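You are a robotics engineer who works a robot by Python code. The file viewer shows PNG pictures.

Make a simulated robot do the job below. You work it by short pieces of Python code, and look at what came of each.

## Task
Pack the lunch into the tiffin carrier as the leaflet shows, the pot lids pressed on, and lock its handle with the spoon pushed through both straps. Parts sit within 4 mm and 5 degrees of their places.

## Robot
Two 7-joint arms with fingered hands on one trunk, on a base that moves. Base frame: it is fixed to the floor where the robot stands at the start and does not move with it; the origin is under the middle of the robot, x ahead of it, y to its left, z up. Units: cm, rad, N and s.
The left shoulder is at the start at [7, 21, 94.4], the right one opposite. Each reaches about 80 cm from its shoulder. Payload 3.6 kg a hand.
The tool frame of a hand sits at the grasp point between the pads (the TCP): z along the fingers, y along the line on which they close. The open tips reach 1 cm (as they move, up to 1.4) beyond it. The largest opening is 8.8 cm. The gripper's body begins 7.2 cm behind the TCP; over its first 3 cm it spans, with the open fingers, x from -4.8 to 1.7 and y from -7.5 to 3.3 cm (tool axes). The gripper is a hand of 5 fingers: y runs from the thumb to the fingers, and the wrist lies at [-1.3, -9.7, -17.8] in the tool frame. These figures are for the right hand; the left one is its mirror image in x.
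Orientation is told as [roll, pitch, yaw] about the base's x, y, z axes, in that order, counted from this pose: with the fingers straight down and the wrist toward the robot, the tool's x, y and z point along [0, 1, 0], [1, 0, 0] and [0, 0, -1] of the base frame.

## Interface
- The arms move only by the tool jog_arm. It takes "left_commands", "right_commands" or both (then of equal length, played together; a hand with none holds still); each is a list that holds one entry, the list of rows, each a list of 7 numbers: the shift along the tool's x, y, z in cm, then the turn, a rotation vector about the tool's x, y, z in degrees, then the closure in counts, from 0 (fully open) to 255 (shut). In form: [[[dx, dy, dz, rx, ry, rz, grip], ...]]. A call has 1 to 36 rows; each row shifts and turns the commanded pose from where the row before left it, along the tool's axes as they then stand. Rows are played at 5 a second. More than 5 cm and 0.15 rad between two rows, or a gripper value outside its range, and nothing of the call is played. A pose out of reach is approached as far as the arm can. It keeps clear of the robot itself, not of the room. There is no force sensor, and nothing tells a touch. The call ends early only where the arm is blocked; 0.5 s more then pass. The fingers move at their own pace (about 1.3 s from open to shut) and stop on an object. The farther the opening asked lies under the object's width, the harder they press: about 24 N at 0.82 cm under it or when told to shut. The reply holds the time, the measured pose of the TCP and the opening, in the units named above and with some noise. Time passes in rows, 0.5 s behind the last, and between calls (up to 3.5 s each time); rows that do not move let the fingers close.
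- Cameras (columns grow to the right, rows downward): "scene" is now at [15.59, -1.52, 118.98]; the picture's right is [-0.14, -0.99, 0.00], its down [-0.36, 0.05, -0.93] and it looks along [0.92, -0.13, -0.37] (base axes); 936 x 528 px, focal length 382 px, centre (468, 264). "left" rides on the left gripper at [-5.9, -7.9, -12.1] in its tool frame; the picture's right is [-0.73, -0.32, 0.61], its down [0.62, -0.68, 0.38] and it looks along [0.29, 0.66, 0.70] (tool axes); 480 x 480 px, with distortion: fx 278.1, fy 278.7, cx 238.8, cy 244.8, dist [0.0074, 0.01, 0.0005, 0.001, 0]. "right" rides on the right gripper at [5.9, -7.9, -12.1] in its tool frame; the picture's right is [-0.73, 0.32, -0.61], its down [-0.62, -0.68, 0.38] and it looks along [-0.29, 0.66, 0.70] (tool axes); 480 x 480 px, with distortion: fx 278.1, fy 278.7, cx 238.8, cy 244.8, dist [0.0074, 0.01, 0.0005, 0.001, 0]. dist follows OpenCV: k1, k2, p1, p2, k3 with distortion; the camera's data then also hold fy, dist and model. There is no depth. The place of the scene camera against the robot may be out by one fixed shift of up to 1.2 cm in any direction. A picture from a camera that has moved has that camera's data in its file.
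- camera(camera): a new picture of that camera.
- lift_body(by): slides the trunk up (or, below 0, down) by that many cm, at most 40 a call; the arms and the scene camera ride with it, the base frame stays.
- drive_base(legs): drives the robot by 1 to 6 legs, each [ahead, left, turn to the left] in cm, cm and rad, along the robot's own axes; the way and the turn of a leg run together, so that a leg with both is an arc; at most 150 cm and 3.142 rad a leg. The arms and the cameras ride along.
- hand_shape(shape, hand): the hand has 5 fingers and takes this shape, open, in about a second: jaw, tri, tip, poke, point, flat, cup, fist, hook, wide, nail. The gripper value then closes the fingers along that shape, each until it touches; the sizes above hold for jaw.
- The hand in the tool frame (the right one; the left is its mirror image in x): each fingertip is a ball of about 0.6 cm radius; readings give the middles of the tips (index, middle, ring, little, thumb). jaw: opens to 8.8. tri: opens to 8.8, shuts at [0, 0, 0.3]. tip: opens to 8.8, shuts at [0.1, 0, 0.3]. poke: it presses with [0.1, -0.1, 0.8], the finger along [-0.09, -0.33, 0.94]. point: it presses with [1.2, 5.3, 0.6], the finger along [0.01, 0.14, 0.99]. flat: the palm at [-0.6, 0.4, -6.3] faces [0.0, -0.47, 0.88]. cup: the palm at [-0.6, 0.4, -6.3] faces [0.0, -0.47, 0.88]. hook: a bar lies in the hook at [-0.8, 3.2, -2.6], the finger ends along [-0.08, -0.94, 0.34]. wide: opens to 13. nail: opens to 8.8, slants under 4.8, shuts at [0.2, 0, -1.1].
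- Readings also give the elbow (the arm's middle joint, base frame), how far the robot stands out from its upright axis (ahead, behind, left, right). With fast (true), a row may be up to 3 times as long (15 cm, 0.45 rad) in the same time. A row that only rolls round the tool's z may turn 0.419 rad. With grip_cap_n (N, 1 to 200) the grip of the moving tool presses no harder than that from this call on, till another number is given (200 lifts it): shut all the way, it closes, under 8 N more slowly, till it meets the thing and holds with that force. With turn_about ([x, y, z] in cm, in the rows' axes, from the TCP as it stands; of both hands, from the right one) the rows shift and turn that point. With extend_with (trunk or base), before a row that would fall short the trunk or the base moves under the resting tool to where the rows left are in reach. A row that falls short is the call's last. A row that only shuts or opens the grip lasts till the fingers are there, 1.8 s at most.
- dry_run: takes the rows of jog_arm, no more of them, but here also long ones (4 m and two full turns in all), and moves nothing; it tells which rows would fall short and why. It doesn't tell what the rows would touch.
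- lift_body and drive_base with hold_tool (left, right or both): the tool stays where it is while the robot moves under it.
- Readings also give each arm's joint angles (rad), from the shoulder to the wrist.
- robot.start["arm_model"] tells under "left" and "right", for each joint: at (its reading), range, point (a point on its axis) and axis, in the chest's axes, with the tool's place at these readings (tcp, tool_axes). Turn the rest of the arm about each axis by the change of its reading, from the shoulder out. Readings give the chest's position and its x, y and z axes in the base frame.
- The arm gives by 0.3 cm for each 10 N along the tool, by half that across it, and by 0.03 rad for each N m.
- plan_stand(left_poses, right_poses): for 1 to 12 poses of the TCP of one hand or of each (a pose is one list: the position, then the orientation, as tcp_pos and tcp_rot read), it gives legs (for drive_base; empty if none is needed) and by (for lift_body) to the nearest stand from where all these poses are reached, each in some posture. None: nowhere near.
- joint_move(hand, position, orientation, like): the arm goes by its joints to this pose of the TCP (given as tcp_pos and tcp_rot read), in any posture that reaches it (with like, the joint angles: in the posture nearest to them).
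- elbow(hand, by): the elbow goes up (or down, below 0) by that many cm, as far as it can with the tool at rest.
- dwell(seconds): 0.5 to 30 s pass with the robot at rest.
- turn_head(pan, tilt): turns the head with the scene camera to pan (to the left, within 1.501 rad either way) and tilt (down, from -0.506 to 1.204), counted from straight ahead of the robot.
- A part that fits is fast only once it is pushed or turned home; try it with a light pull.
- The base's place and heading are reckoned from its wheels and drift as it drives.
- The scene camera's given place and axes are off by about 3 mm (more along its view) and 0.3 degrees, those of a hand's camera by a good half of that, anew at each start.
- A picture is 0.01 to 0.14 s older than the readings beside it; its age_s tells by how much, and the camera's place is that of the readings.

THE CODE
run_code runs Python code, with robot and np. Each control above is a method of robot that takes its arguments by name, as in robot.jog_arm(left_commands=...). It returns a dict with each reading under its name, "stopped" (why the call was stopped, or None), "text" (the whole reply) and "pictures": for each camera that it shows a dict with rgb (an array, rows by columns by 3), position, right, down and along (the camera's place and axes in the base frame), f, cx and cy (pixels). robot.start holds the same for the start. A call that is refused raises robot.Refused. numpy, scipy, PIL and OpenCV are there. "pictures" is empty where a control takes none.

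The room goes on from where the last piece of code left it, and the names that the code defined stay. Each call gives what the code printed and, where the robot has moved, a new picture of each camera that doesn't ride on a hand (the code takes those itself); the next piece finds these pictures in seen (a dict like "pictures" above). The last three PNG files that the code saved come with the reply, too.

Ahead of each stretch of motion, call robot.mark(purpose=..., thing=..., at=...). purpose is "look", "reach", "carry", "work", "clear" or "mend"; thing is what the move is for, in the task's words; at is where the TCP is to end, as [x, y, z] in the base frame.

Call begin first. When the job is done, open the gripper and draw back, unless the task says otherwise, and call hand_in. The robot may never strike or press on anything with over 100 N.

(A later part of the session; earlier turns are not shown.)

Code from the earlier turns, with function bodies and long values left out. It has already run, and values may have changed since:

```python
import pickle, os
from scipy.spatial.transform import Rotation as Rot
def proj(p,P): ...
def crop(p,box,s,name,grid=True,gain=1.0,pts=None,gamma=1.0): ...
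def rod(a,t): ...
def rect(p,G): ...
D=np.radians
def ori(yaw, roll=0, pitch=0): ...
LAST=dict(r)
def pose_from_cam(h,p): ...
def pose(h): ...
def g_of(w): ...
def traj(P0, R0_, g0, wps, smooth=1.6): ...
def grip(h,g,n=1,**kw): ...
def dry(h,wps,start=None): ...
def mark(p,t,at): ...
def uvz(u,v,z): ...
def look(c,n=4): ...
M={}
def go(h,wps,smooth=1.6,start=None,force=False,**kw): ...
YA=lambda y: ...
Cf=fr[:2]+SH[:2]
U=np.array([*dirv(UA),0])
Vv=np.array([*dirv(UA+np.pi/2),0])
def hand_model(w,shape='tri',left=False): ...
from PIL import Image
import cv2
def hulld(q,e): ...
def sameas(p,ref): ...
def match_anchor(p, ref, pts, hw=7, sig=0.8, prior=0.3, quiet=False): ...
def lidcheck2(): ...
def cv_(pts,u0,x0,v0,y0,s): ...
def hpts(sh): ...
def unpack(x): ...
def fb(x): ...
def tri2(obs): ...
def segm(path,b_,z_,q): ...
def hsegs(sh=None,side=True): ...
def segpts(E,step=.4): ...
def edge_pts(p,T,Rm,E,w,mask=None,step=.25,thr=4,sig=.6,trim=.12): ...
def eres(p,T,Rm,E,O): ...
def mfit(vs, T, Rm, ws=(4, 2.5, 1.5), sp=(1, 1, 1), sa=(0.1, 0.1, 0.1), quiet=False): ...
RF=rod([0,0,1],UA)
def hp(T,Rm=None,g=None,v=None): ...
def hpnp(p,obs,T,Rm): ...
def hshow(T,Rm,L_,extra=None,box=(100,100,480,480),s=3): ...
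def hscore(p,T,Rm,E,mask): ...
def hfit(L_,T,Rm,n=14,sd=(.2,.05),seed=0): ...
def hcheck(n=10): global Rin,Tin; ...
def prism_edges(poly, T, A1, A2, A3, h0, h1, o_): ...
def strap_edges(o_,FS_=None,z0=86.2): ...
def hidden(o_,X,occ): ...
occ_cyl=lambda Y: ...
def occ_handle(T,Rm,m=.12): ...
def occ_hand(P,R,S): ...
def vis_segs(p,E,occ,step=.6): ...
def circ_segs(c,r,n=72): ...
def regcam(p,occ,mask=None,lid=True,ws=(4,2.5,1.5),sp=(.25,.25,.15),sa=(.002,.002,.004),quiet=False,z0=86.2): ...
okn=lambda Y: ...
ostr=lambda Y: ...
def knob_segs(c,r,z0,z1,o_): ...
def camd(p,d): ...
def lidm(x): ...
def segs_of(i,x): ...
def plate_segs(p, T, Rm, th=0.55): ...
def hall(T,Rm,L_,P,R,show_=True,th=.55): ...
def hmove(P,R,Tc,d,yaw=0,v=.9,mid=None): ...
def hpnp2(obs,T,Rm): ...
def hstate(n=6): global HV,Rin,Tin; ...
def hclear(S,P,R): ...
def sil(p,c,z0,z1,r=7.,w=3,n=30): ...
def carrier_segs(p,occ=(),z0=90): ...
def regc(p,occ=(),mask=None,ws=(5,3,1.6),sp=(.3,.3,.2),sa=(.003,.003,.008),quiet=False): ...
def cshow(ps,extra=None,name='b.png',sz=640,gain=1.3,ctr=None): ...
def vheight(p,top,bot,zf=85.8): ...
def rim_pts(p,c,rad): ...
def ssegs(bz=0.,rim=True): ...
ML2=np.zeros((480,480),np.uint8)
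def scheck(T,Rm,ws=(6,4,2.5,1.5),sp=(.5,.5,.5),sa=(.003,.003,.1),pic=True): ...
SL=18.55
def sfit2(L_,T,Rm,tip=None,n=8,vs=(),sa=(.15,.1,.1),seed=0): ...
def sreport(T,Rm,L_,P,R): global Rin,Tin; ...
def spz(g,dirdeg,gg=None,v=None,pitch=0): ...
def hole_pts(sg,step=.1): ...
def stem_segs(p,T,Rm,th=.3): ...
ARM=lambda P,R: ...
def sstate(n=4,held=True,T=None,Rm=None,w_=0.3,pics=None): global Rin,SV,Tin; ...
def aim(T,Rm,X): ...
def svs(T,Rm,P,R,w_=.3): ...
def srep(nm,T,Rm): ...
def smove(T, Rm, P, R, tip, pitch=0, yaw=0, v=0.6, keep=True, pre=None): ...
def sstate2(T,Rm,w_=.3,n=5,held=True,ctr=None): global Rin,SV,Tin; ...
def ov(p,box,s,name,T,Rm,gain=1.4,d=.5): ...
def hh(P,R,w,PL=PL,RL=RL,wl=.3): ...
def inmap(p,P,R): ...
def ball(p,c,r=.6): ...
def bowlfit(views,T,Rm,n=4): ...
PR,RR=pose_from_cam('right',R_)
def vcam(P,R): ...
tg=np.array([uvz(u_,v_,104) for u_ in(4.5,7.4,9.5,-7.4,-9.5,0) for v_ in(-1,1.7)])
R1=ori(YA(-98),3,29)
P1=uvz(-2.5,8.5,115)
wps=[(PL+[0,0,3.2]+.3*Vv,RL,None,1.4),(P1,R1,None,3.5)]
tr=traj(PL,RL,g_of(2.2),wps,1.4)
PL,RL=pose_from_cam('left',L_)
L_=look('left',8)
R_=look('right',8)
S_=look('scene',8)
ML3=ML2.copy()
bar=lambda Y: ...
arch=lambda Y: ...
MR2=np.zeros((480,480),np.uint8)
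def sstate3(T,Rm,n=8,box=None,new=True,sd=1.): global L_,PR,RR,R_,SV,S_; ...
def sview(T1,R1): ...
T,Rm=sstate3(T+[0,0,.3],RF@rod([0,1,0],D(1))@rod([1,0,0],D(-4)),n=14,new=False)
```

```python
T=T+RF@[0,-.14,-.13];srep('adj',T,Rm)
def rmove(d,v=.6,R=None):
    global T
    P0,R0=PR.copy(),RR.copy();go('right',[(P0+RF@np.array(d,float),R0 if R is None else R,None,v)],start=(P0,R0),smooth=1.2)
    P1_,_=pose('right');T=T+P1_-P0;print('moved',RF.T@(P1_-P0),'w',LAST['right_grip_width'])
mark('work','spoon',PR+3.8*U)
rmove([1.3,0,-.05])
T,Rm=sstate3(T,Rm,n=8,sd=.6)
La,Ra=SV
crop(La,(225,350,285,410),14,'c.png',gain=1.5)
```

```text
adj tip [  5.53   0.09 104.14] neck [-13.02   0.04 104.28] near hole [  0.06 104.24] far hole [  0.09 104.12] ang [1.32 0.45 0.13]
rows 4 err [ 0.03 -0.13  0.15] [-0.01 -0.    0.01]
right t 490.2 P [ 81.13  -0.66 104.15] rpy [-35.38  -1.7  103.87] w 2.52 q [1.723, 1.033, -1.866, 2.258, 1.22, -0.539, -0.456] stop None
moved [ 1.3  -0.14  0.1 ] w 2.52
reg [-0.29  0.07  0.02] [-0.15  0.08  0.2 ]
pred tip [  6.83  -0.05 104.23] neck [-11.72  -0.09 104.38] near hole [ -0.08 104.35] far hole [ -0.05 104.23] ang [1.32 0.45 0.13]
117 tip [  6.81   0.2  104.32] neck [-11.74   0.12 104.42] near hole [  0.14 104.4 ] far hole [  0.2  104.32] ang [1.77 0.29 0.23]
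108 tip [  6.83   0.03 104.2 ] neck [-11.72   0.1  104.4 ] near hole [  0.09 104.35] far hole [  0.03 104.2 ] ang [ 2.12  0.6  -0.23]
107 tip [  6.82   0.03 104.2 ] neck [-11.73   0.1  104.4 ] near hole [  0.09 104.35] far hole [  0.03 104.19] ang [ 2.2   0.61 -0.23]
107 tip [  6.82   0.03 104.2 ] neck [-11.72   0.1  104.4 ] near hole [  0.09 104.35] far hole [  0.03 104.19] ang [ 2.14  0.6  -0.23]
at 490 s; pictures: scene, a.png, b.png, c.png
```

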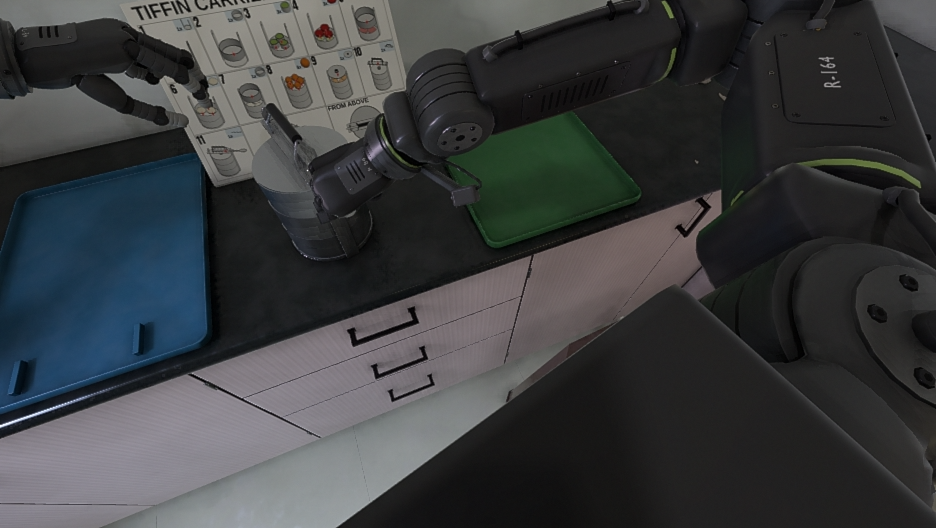

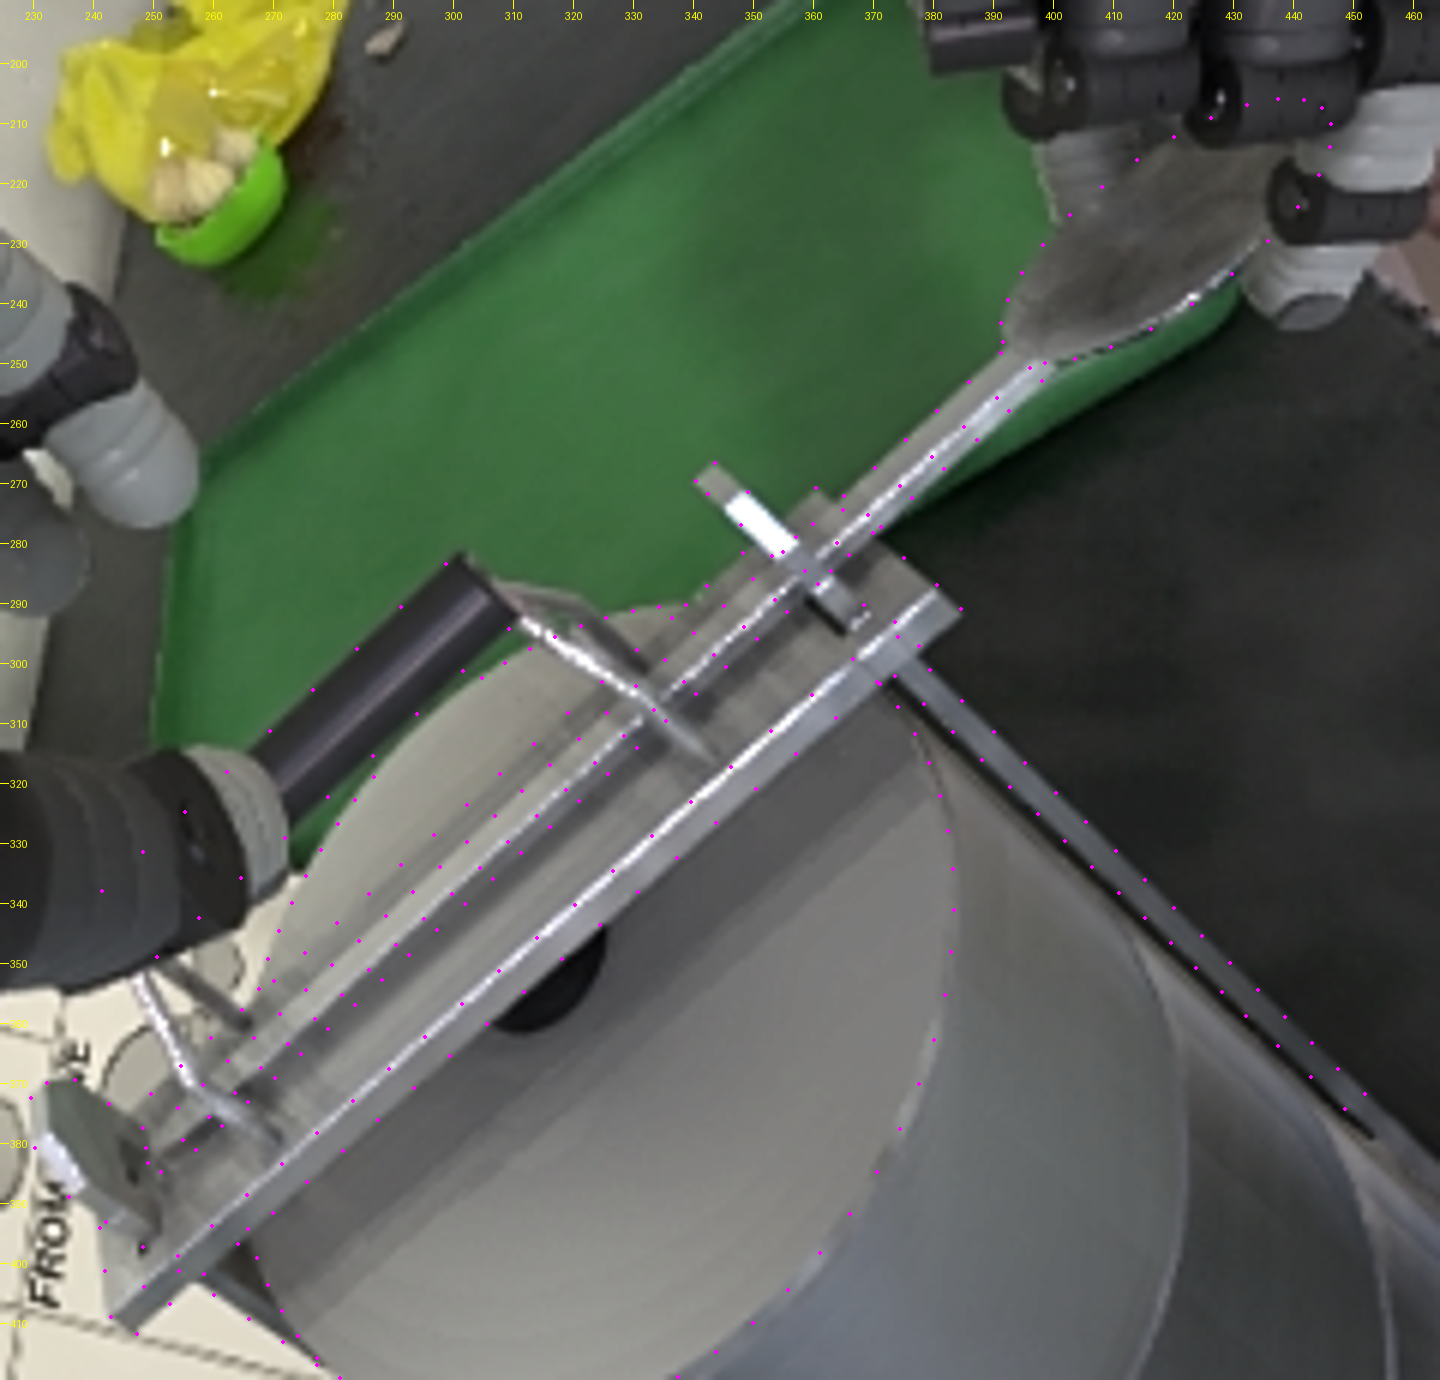

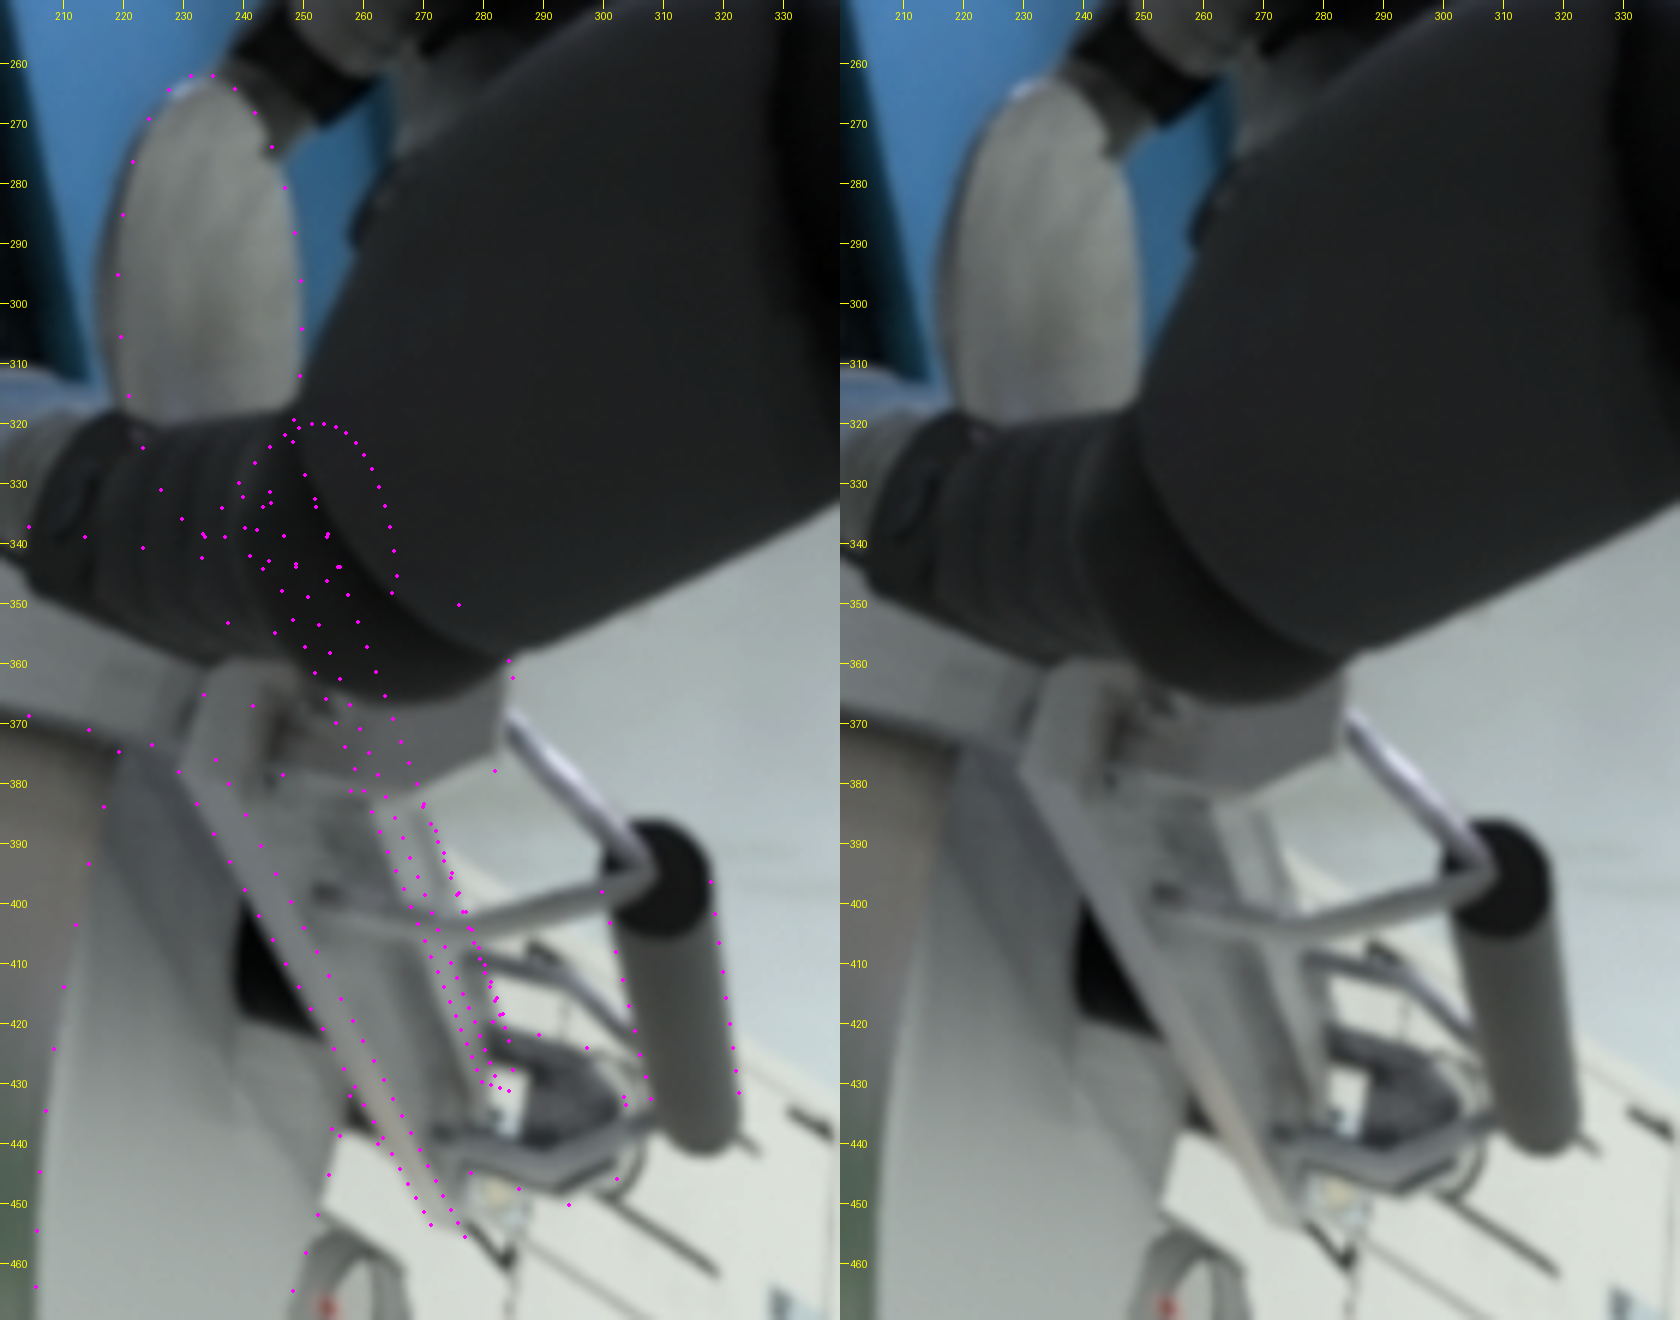

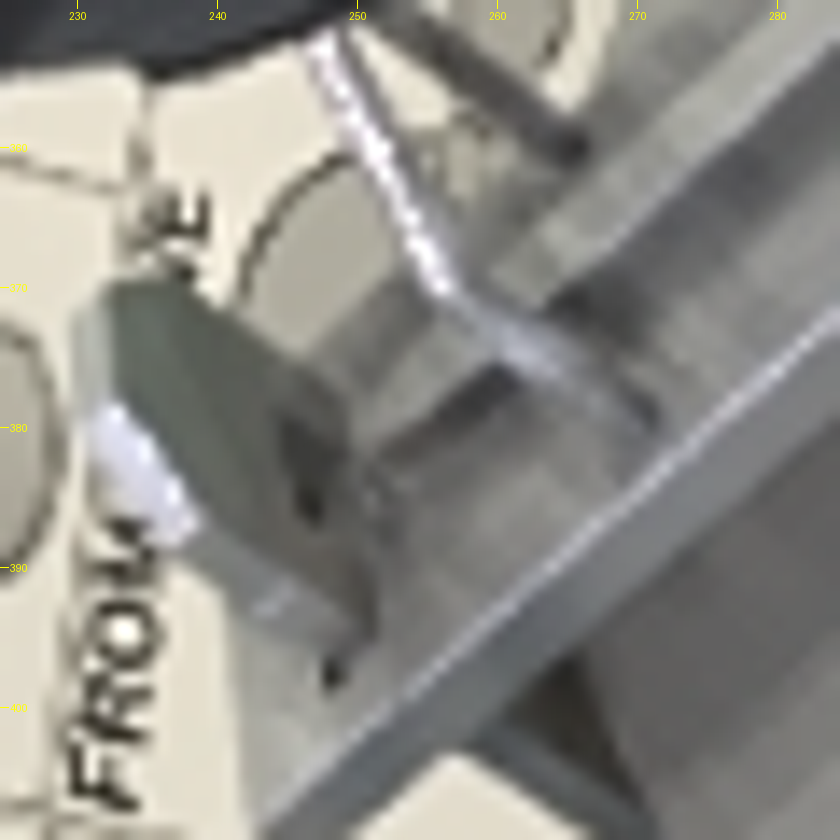

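```python
L_=look('left',24);R_=look('right',24);S_=look('scene',24)
La=sameas(L_,SV[0]);Ra=sameas(R_,SV[1]);ohr=occ_hand(PR,RR,hand_model(2.6,'tip'));Sa=regc(S_,[ohr,lambda Y:np.linalg.norm(Y-(PR+RR@[-1.5,0,-8]),axis=-1)<6.5])
def with_tip(T,Rm,tip):
    t0=T+Rm@[SL,0,-.15];n0=T+Rm@[0,0,-.15];a=(tip-n0)/np.linalg.norm(tip-n0);Q=Rot.from_rotvec(np.cross(Rm[:,0],a)).as_matrix();return n0+Q@(T-n0),Q@Rm
Tn=T+RF@[0,-.1,-.07]
Tq,Rq=with_tip(Tn,Rm,uvz(6.8,-.2,103.97))
hole=segpts([(uvz(7.23,a[0],a[1]),uvz(7.23,b[0],b[1])) for a,b in zip([(-.43,103.82),(-.43,104.67),(.43,104.67),(.43,103.82)],[(-.43,104.67),(.43,104.67),(.43,103.82),(-.43,103.82)])],.2)
rows=[[],[]]
for p,hw in((La,18),(Ra,18),(Sa,14)):
    u0,v0=proj(p,uvz(6,0,104.1))[0].astype(int);bx=(u0-hw,v0-hw,u0+hw,v0+hw)
    a=p['rgb'].astype(float);sub=a[v0-hw:v0+hw,u0-hw:u0+hw];lo,hi=np.percentile(sub,3),np.percentile(sub,80);q=dict(p);q['rgb']=np.clip((a-lo)/(hi-lo)*230,0,255).astype(np.uint8)
    crop(q,bx,640/(2*hw)+1e-6,'t.png',pts=proj(p,np.vstack([hole,Tq+segpts(stem_segs(p,Tq,Rq),.3)@Rq.T])));rows[0].append(np.array(Image.open('t.png'))[:640,:640])
    crop(q,bx,640/(2*hw)+1e-6,'t.png');rows[1].append(np.array(Image.open('t.png'))[:640,:640])
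for f in('t.png','b.png','c.png'):os.remove(f)
Image.fromarray(np.vstack([np.hstack(r) for r in rows])).save('a.png')
```

```text
mfit d [-0.01  0.04 -0.04] [-0.02 -0.   -0.03] [143] med 0.20
at 490 s; pictures: a.png
```

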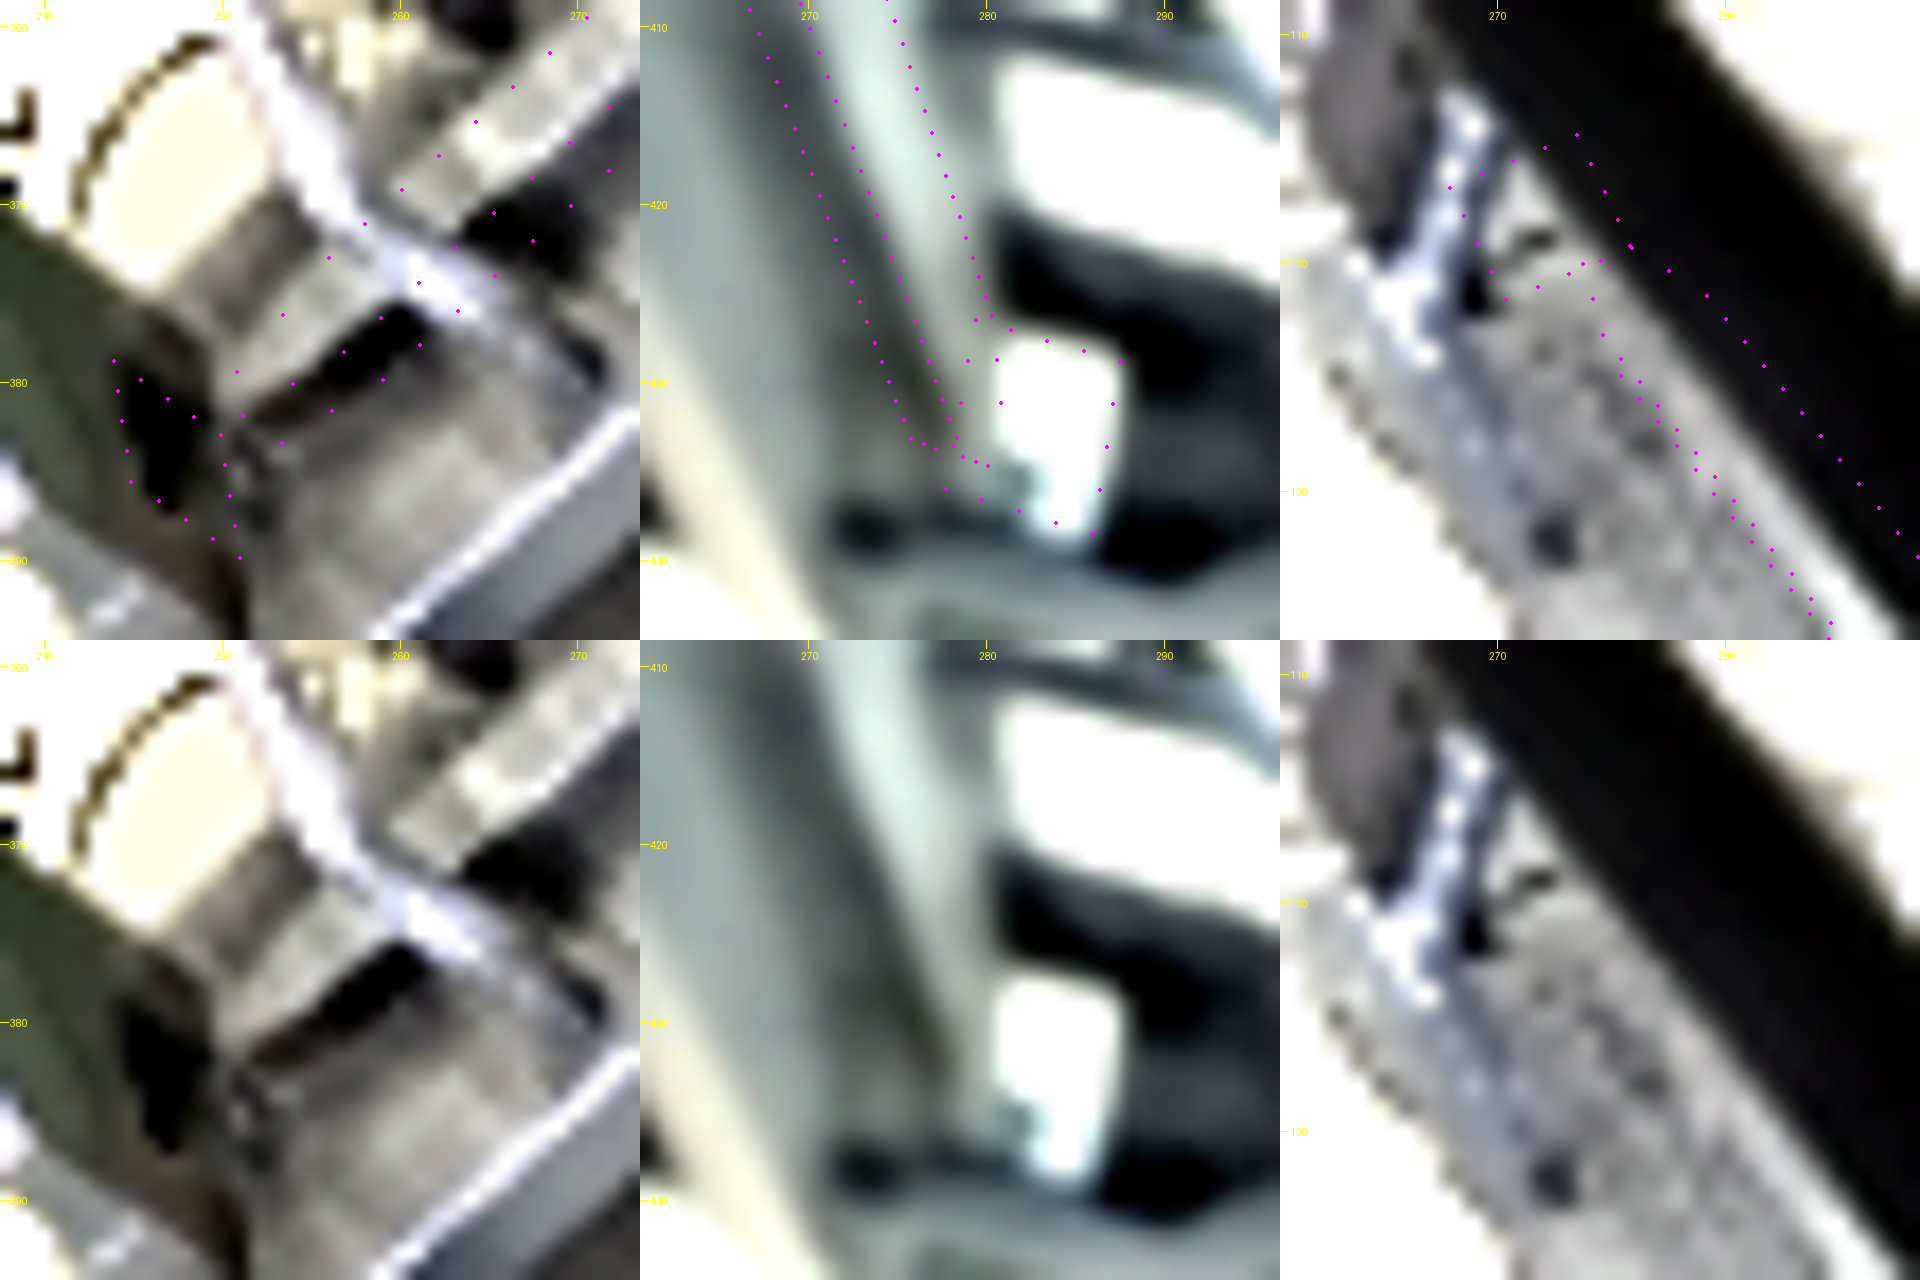

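```python
T,Rm=Tq,Rq
def tipview(Tq,Rq,ctr=6.5,new=True):
    global L_,R_,PR,RR,La,Ra
    if new:
        L_=look('left',16);R_=look('right',16);PR,RR=pose_from_cam('right',R_)
        osp=lambda Y:(lambda Z:(Z[...,0]>-5.3)&(Z[...,0]<SL+.2)&(abs(Z[...,1])<np.where(Z[...,0]<0,1.9,.55))&(abs(Z[...,2]+.15)<.35))((Y-Tq)@Rq)
        La=regc(L_,[osp],ML3,ws=(5,3,1.5),sp=(.2,.2,.15),quiet=True);Ra=regc(R_,[osp],MR2,ws=(6,3,1.5),quiet=True);print('reg',La['T'],Ra['T'])
    rows=[[],[]]
    for p,hw,c_ in((La,20,ctr),(Ra,20,ctr),(La,32,-9)):
        u0,v0=proj(p,uvz(c_,0,104.1))[0].astype(int);bx=(u0-hw,v0-hw,u0+hw,v0+hw)
        a=p['rgb'].astype(float);sub=a[v0-hw:v0+hw,u0-hw:u0+hw];lo,hi=np.percentile(sub,2),np.percentile(sub,90);q=dict(p);q['rgb']=np.clip((a-lo)/(hi-lo)*235,0,255).astype(np.uint8)
        crop(q,bx,640/(2*hw)+1e-6,'t.png',pts=proj(p,np.vstack([hole,Tq+segpts(stem_segs(p,Tq,Rq),.3)@Rq.T,segpts(carrier_segs(p,()),.5)])));rows[0].append(np.array(Image.open('t.png'))[:640,:640])
        crop(q,bx,640/(2*hw)+1e-6,'t.png');rows[1].append(np.array(Image.open('t.png'))[:640,:640])
    os.remove('t.png');Image.fromarray(np.vstack([np.hstack(r) for r in rows])).save('a.png')
piv=uvz(-7.42,0,104);Q=rod([0,0,1],D(1.0))
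P0,R0=PR.copy(),RR.copy()
go('right',[(piv+Q@(P0-piv)+[0,0,-.1],Q@R0,None,.6)],start=(P0,R0),smooth=1.0)
P1_,R1_=pose('right');print(RF.T@(P1_-P0),np.degrees(Rot.from_matrix(R1_@R0.T).as_rotvec()))
T,Rm=piv+Q@(T-piv),Q@Rm;srep('pred',T,Rm);tipview(T,Rm)
```

```text
rows 2 err [-0.07  0.18 -0.04] [0.13 0.07 0.2 ]
right t 490.9 P [ 81.08  -0.61 104.01] rpy [-35.35  -1.84 105.07] w 2.52 q [1.728, 1.037, -1.874, 2.25, 1.264, -0.524, -0.511] stop None
[-0.03  0.06 -0.14] [0.13 0.07 1.2 ]
pred tip [  6.8    0.05 103.97] neck [-11.74  -0.05 104.35] near hole [ -0.03 104.26] far hole [  0.05 103.96] ang [1.76 1.17 0.3 ]
reg [-0.27  0.06  0.02] [-0.25  0.23  0.12]
at 491 s; pictures: scene, a.png
```

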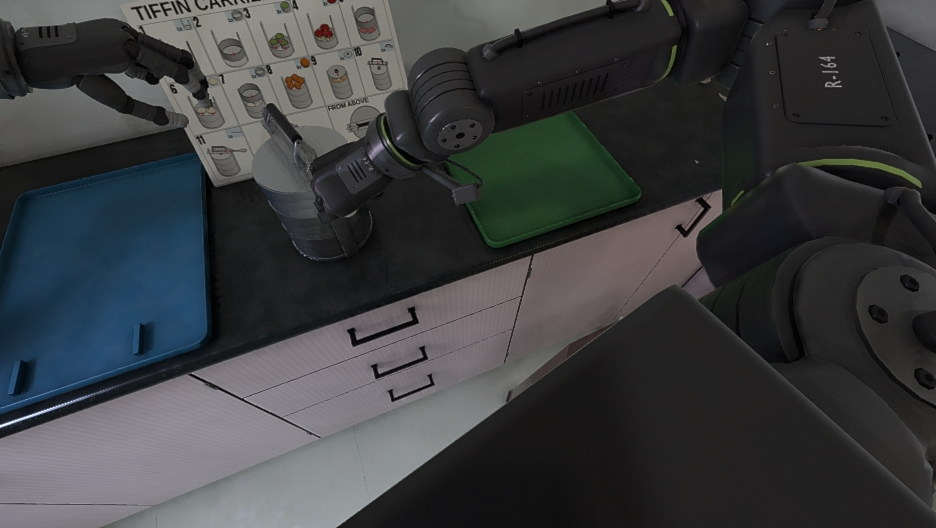

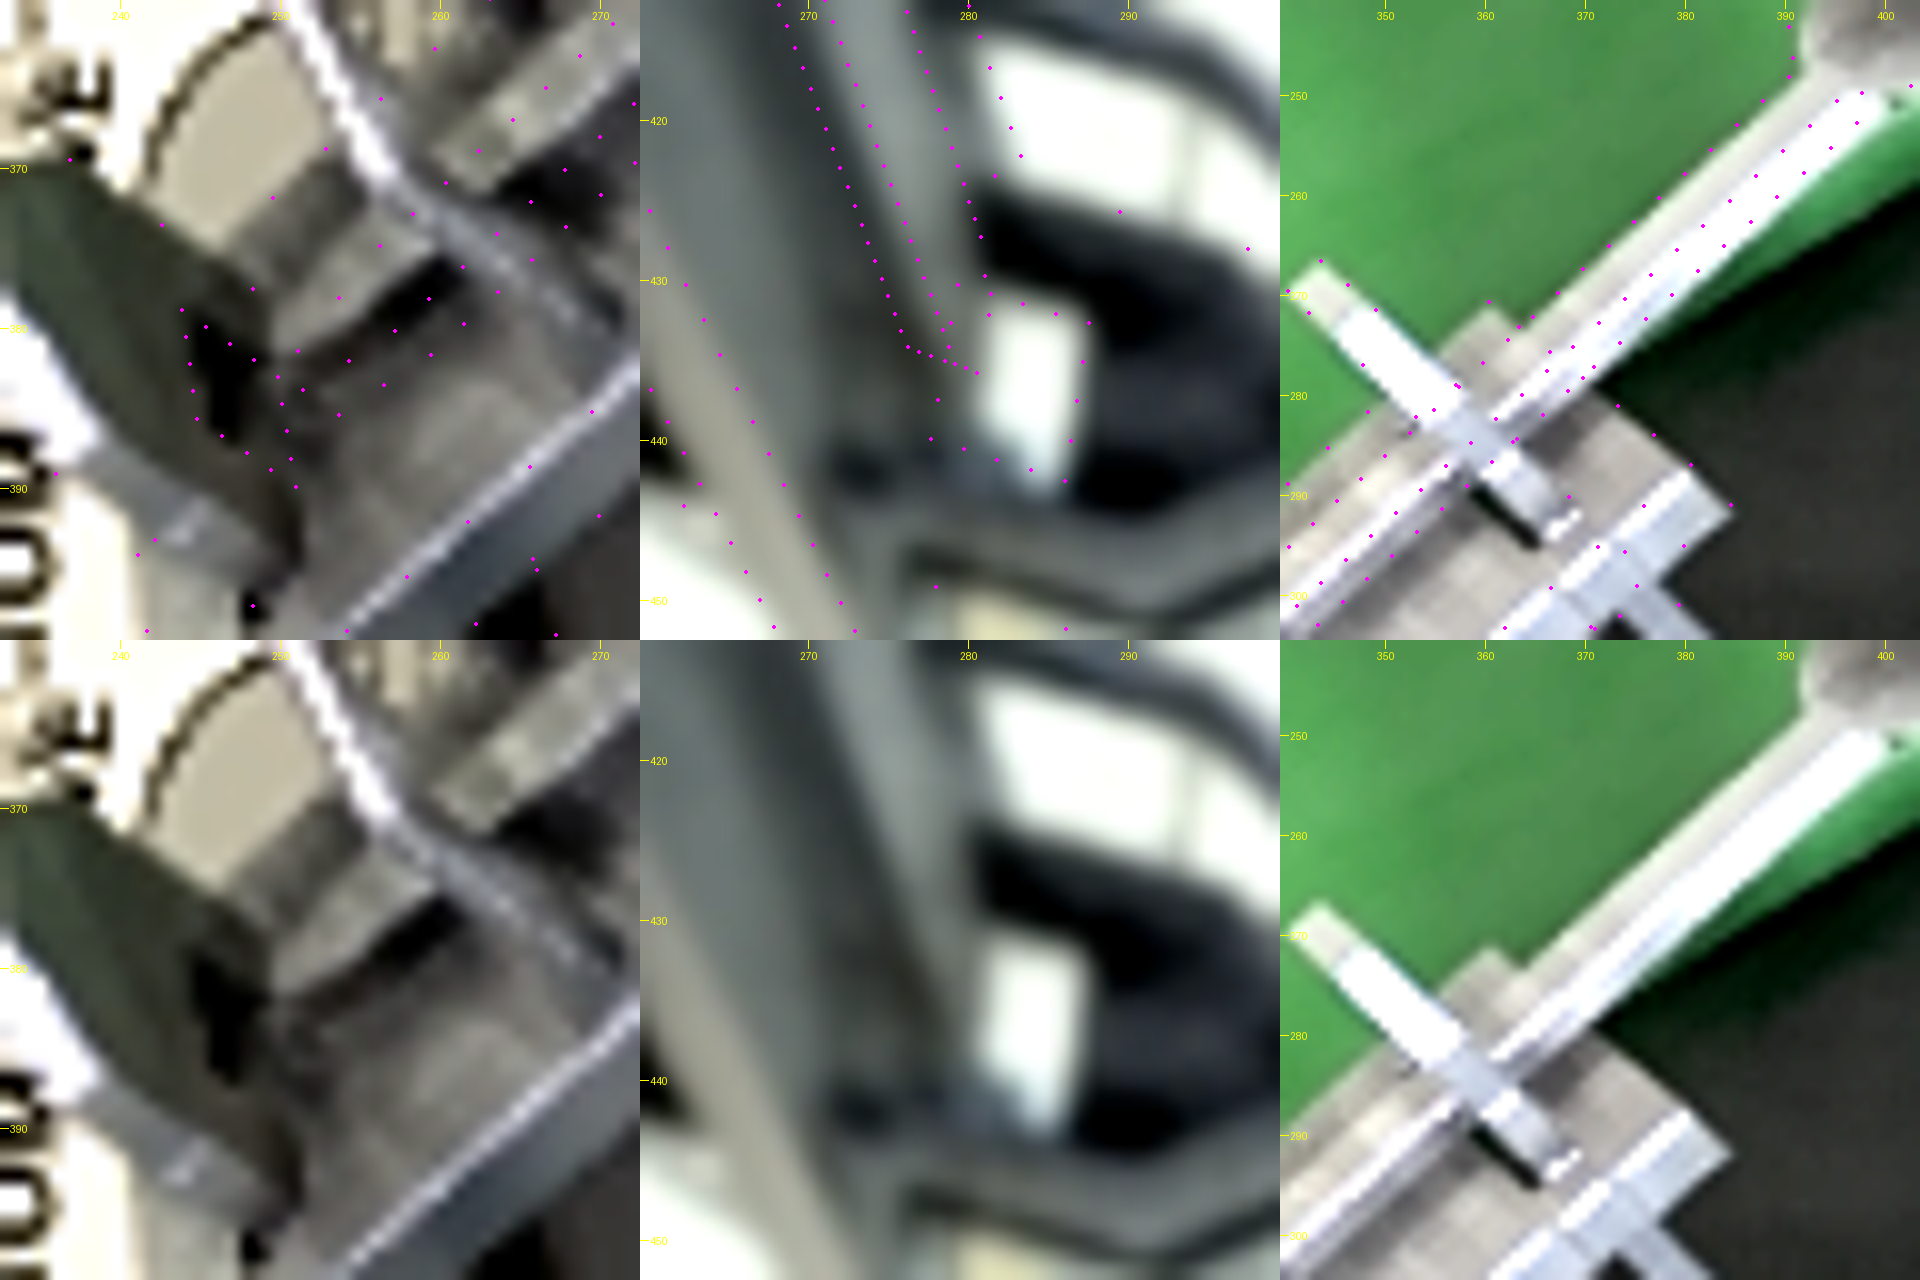

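```python
T,Rm=with_tip(T+RF@[0,.06,-.05],Rm,uvz(6.8,-.27,103.97));T0_=T.copy()
rmove([0,-.25,0])
T,Rm=with_tip(T,Rm,uvz(6.8,0,103.97));srep('pred',T,Rm);tipview(T,Rm)
```

```text
rows 2 err [-0.14 -0.11 -0.13] [-0.06  0.1  -0.04]
right t 491.5 P [ 81.    -0.96 103.89] rpy [-35.24  -1.81 105.03] w 2.52 q [1.728, 1.044, -1.878, 2.25, 1.274, -0.522, -0.525] stop None
moved [-0.16 -0.33 -0.13] w 2.52
pred tip [  6.64  -0.   103.97] neck [-11.9   -0.32 104.17] near hole [ -0.24 104.12] far hole [  0.01 103.96] ang [1.76 0.63 0.97]
reg [-0.29  0.07  0.01] [-0.36  0.04  0.06]
at 492 s; pictures: scene, a.png
```

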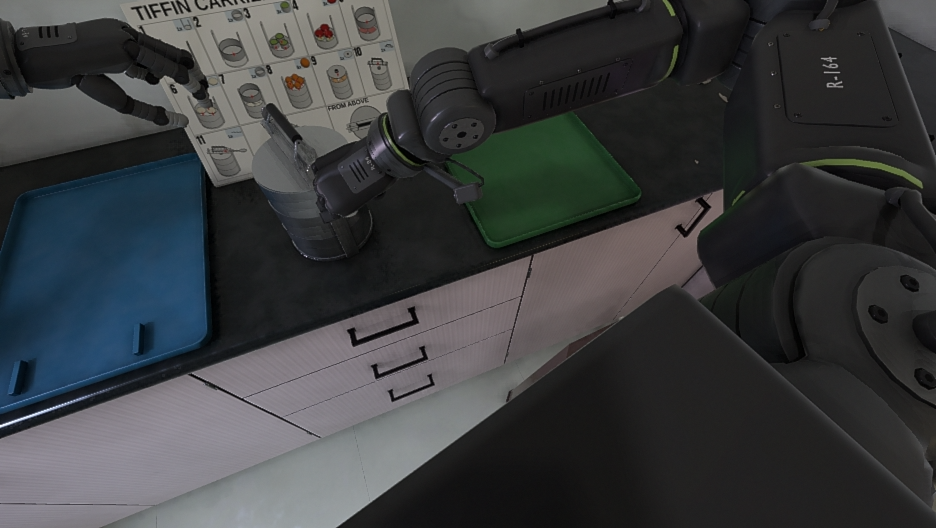

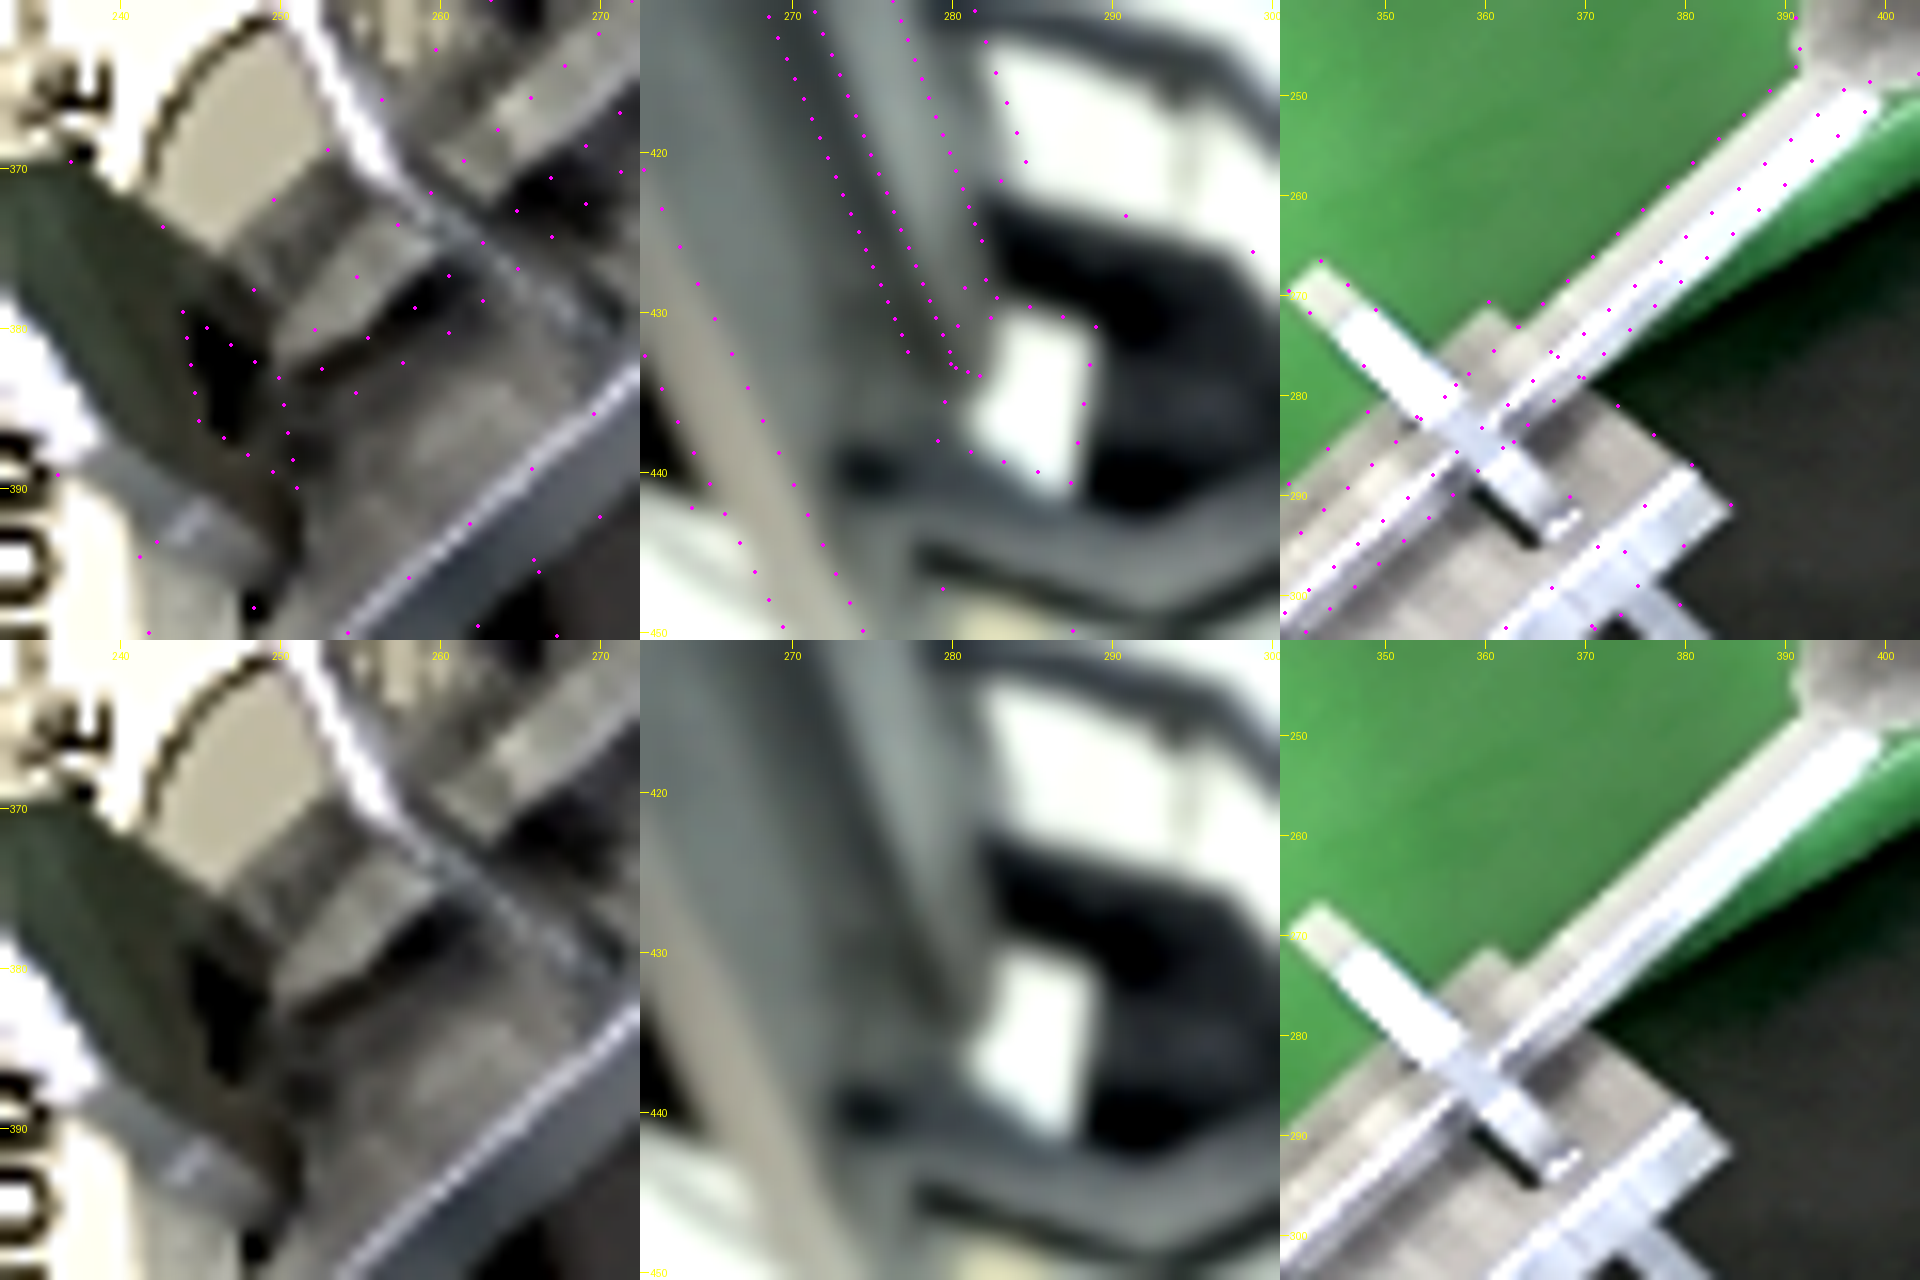

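```python
def strip(p,z,u0=-6,u1=9,v0=-1.8,v1=1.8,k=100):
    us=np.arange(u0,u1,1/k);vs=np.arange(v1,v0,-1/k);G=np.array([*Cf,0])+us[None,:,None]*U+vs[:,None,None]*Vv+[0,0,z]
    im,_=rect(p,G);im=im.astype(float);lo,hi=np.percentile(im,2),np.percentile(im,92);im=np.clip((im-lo)/(hi-lo)*240,0,255).astype(np.uint8).copy()
    for v_ in(-.43,0,.43):
        y=int((v1-v_)*k)
        for x in range(0,im.shape[1],25):cv2.line(im,(x,y),(x+3,y),(255,0,255) if v_ else (255,255,0),1)
    for u_ in range(int(u0),int(u1)+1):cv2.putText(im,str(u_),(int((u_-u0)*k)-4,14),0,.5,(255,255,0),1)
    return im
Image.fromarray(np.vstack([strip(La,104.12),strip(Ra,104.12),strip(Ra,104.22)])).save('a.png')
```

```text
at 492 s; pictures: a.png
```

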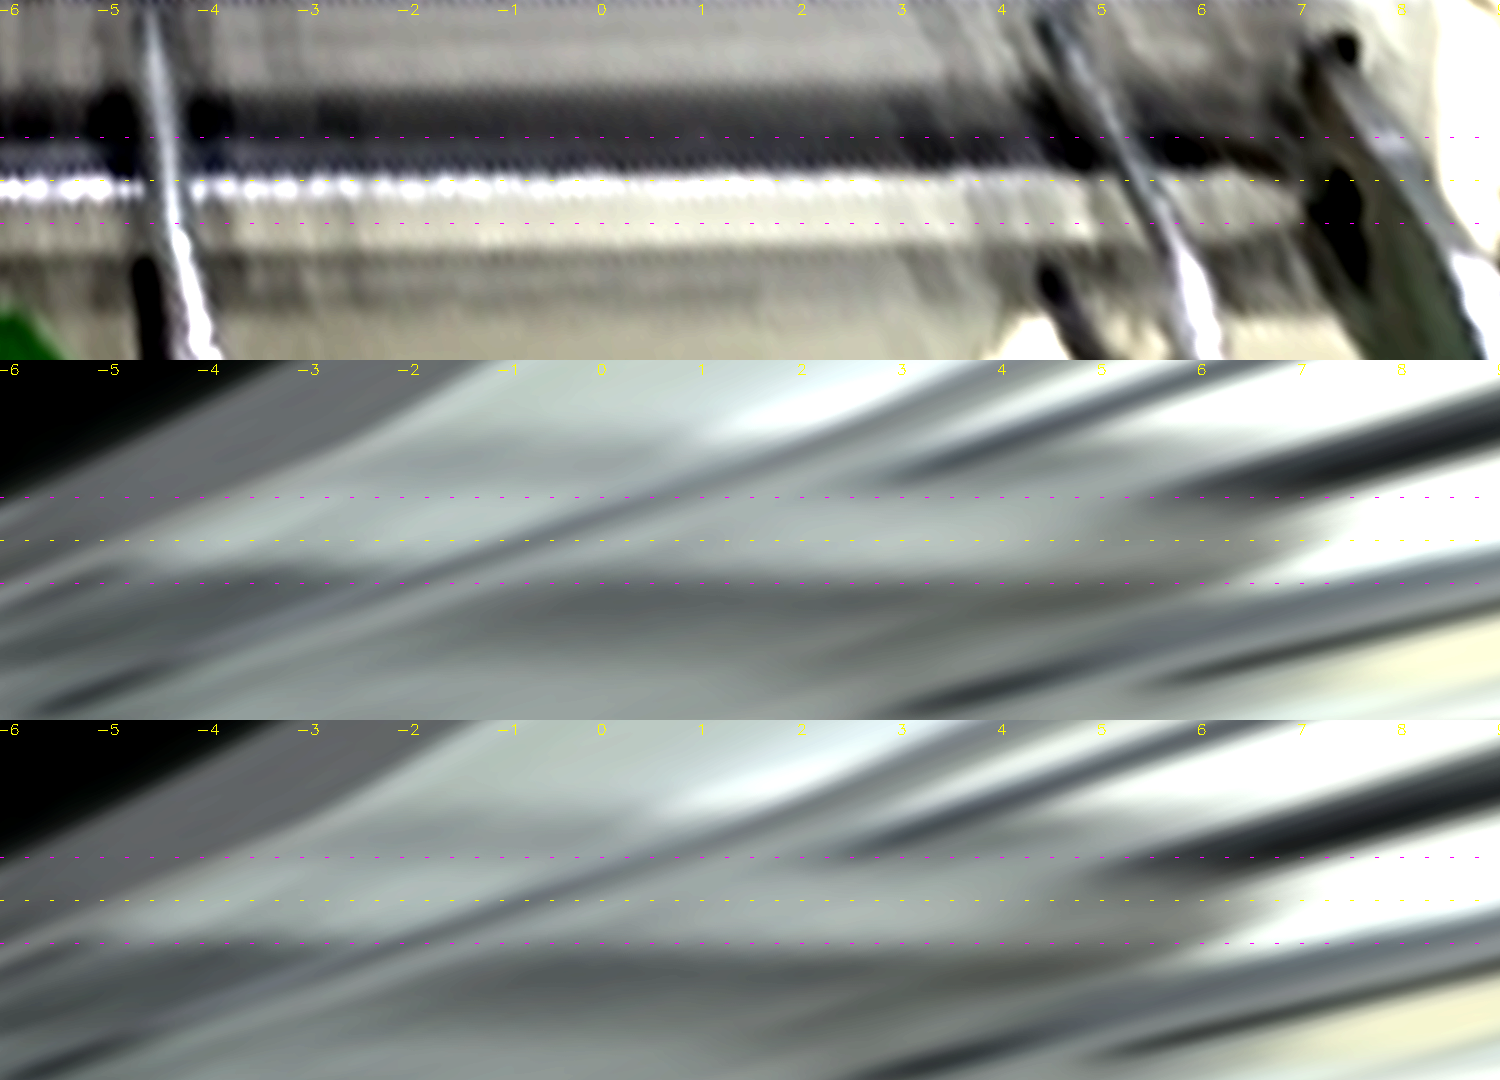

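```python
T,Rm=uvz(-11.65,-.1,104.38),RF@rod([0,1,0],D(.45))
mark('work','spoon',PR+2.35*U)
rmove([2.35,.05,0],v=.5)
srep('pred',T,Rm);tipview(T,Rm,8)
Image.fromarray(np.vstack([strip(La,104.25,-15,0,-2.2,2.2),strip(La,104.2,-4,11,-2.2,2.2),strip(Ra,104.2,-4,11,-2.2,2.2)])).save('b.png')
crop(La,(220,200,450,430),6,'c.png',gain=1.4)
```

```text
rows 6 err [-0.02 -0.04 -0.05] [ 0.04 -0.05  0.1 ]
right t 493.1 P [ 83.26  -0.42 103.83] rpy [-35.3   -1.83 105.13] w 2.52 q [1.724, 0.997, -1.874, 2.159, 1.36, -0.504, -0.613] stop None
moved [ 2.32  0.01 -0.05] w 2.52
pred tip [  9.22  -0.09 104.03] neck [ -9.33  -0.09 104.18] near hole [ -0.09 104.16] far hole [ -0.09 104.04] ang [ 0.    0.45 -0.  ]
reg [-0.29  0.06 -0.  ] [-0.33  0.07  0.14]
at 493 s; pictures: scene, a.png, b.png, c.png
```

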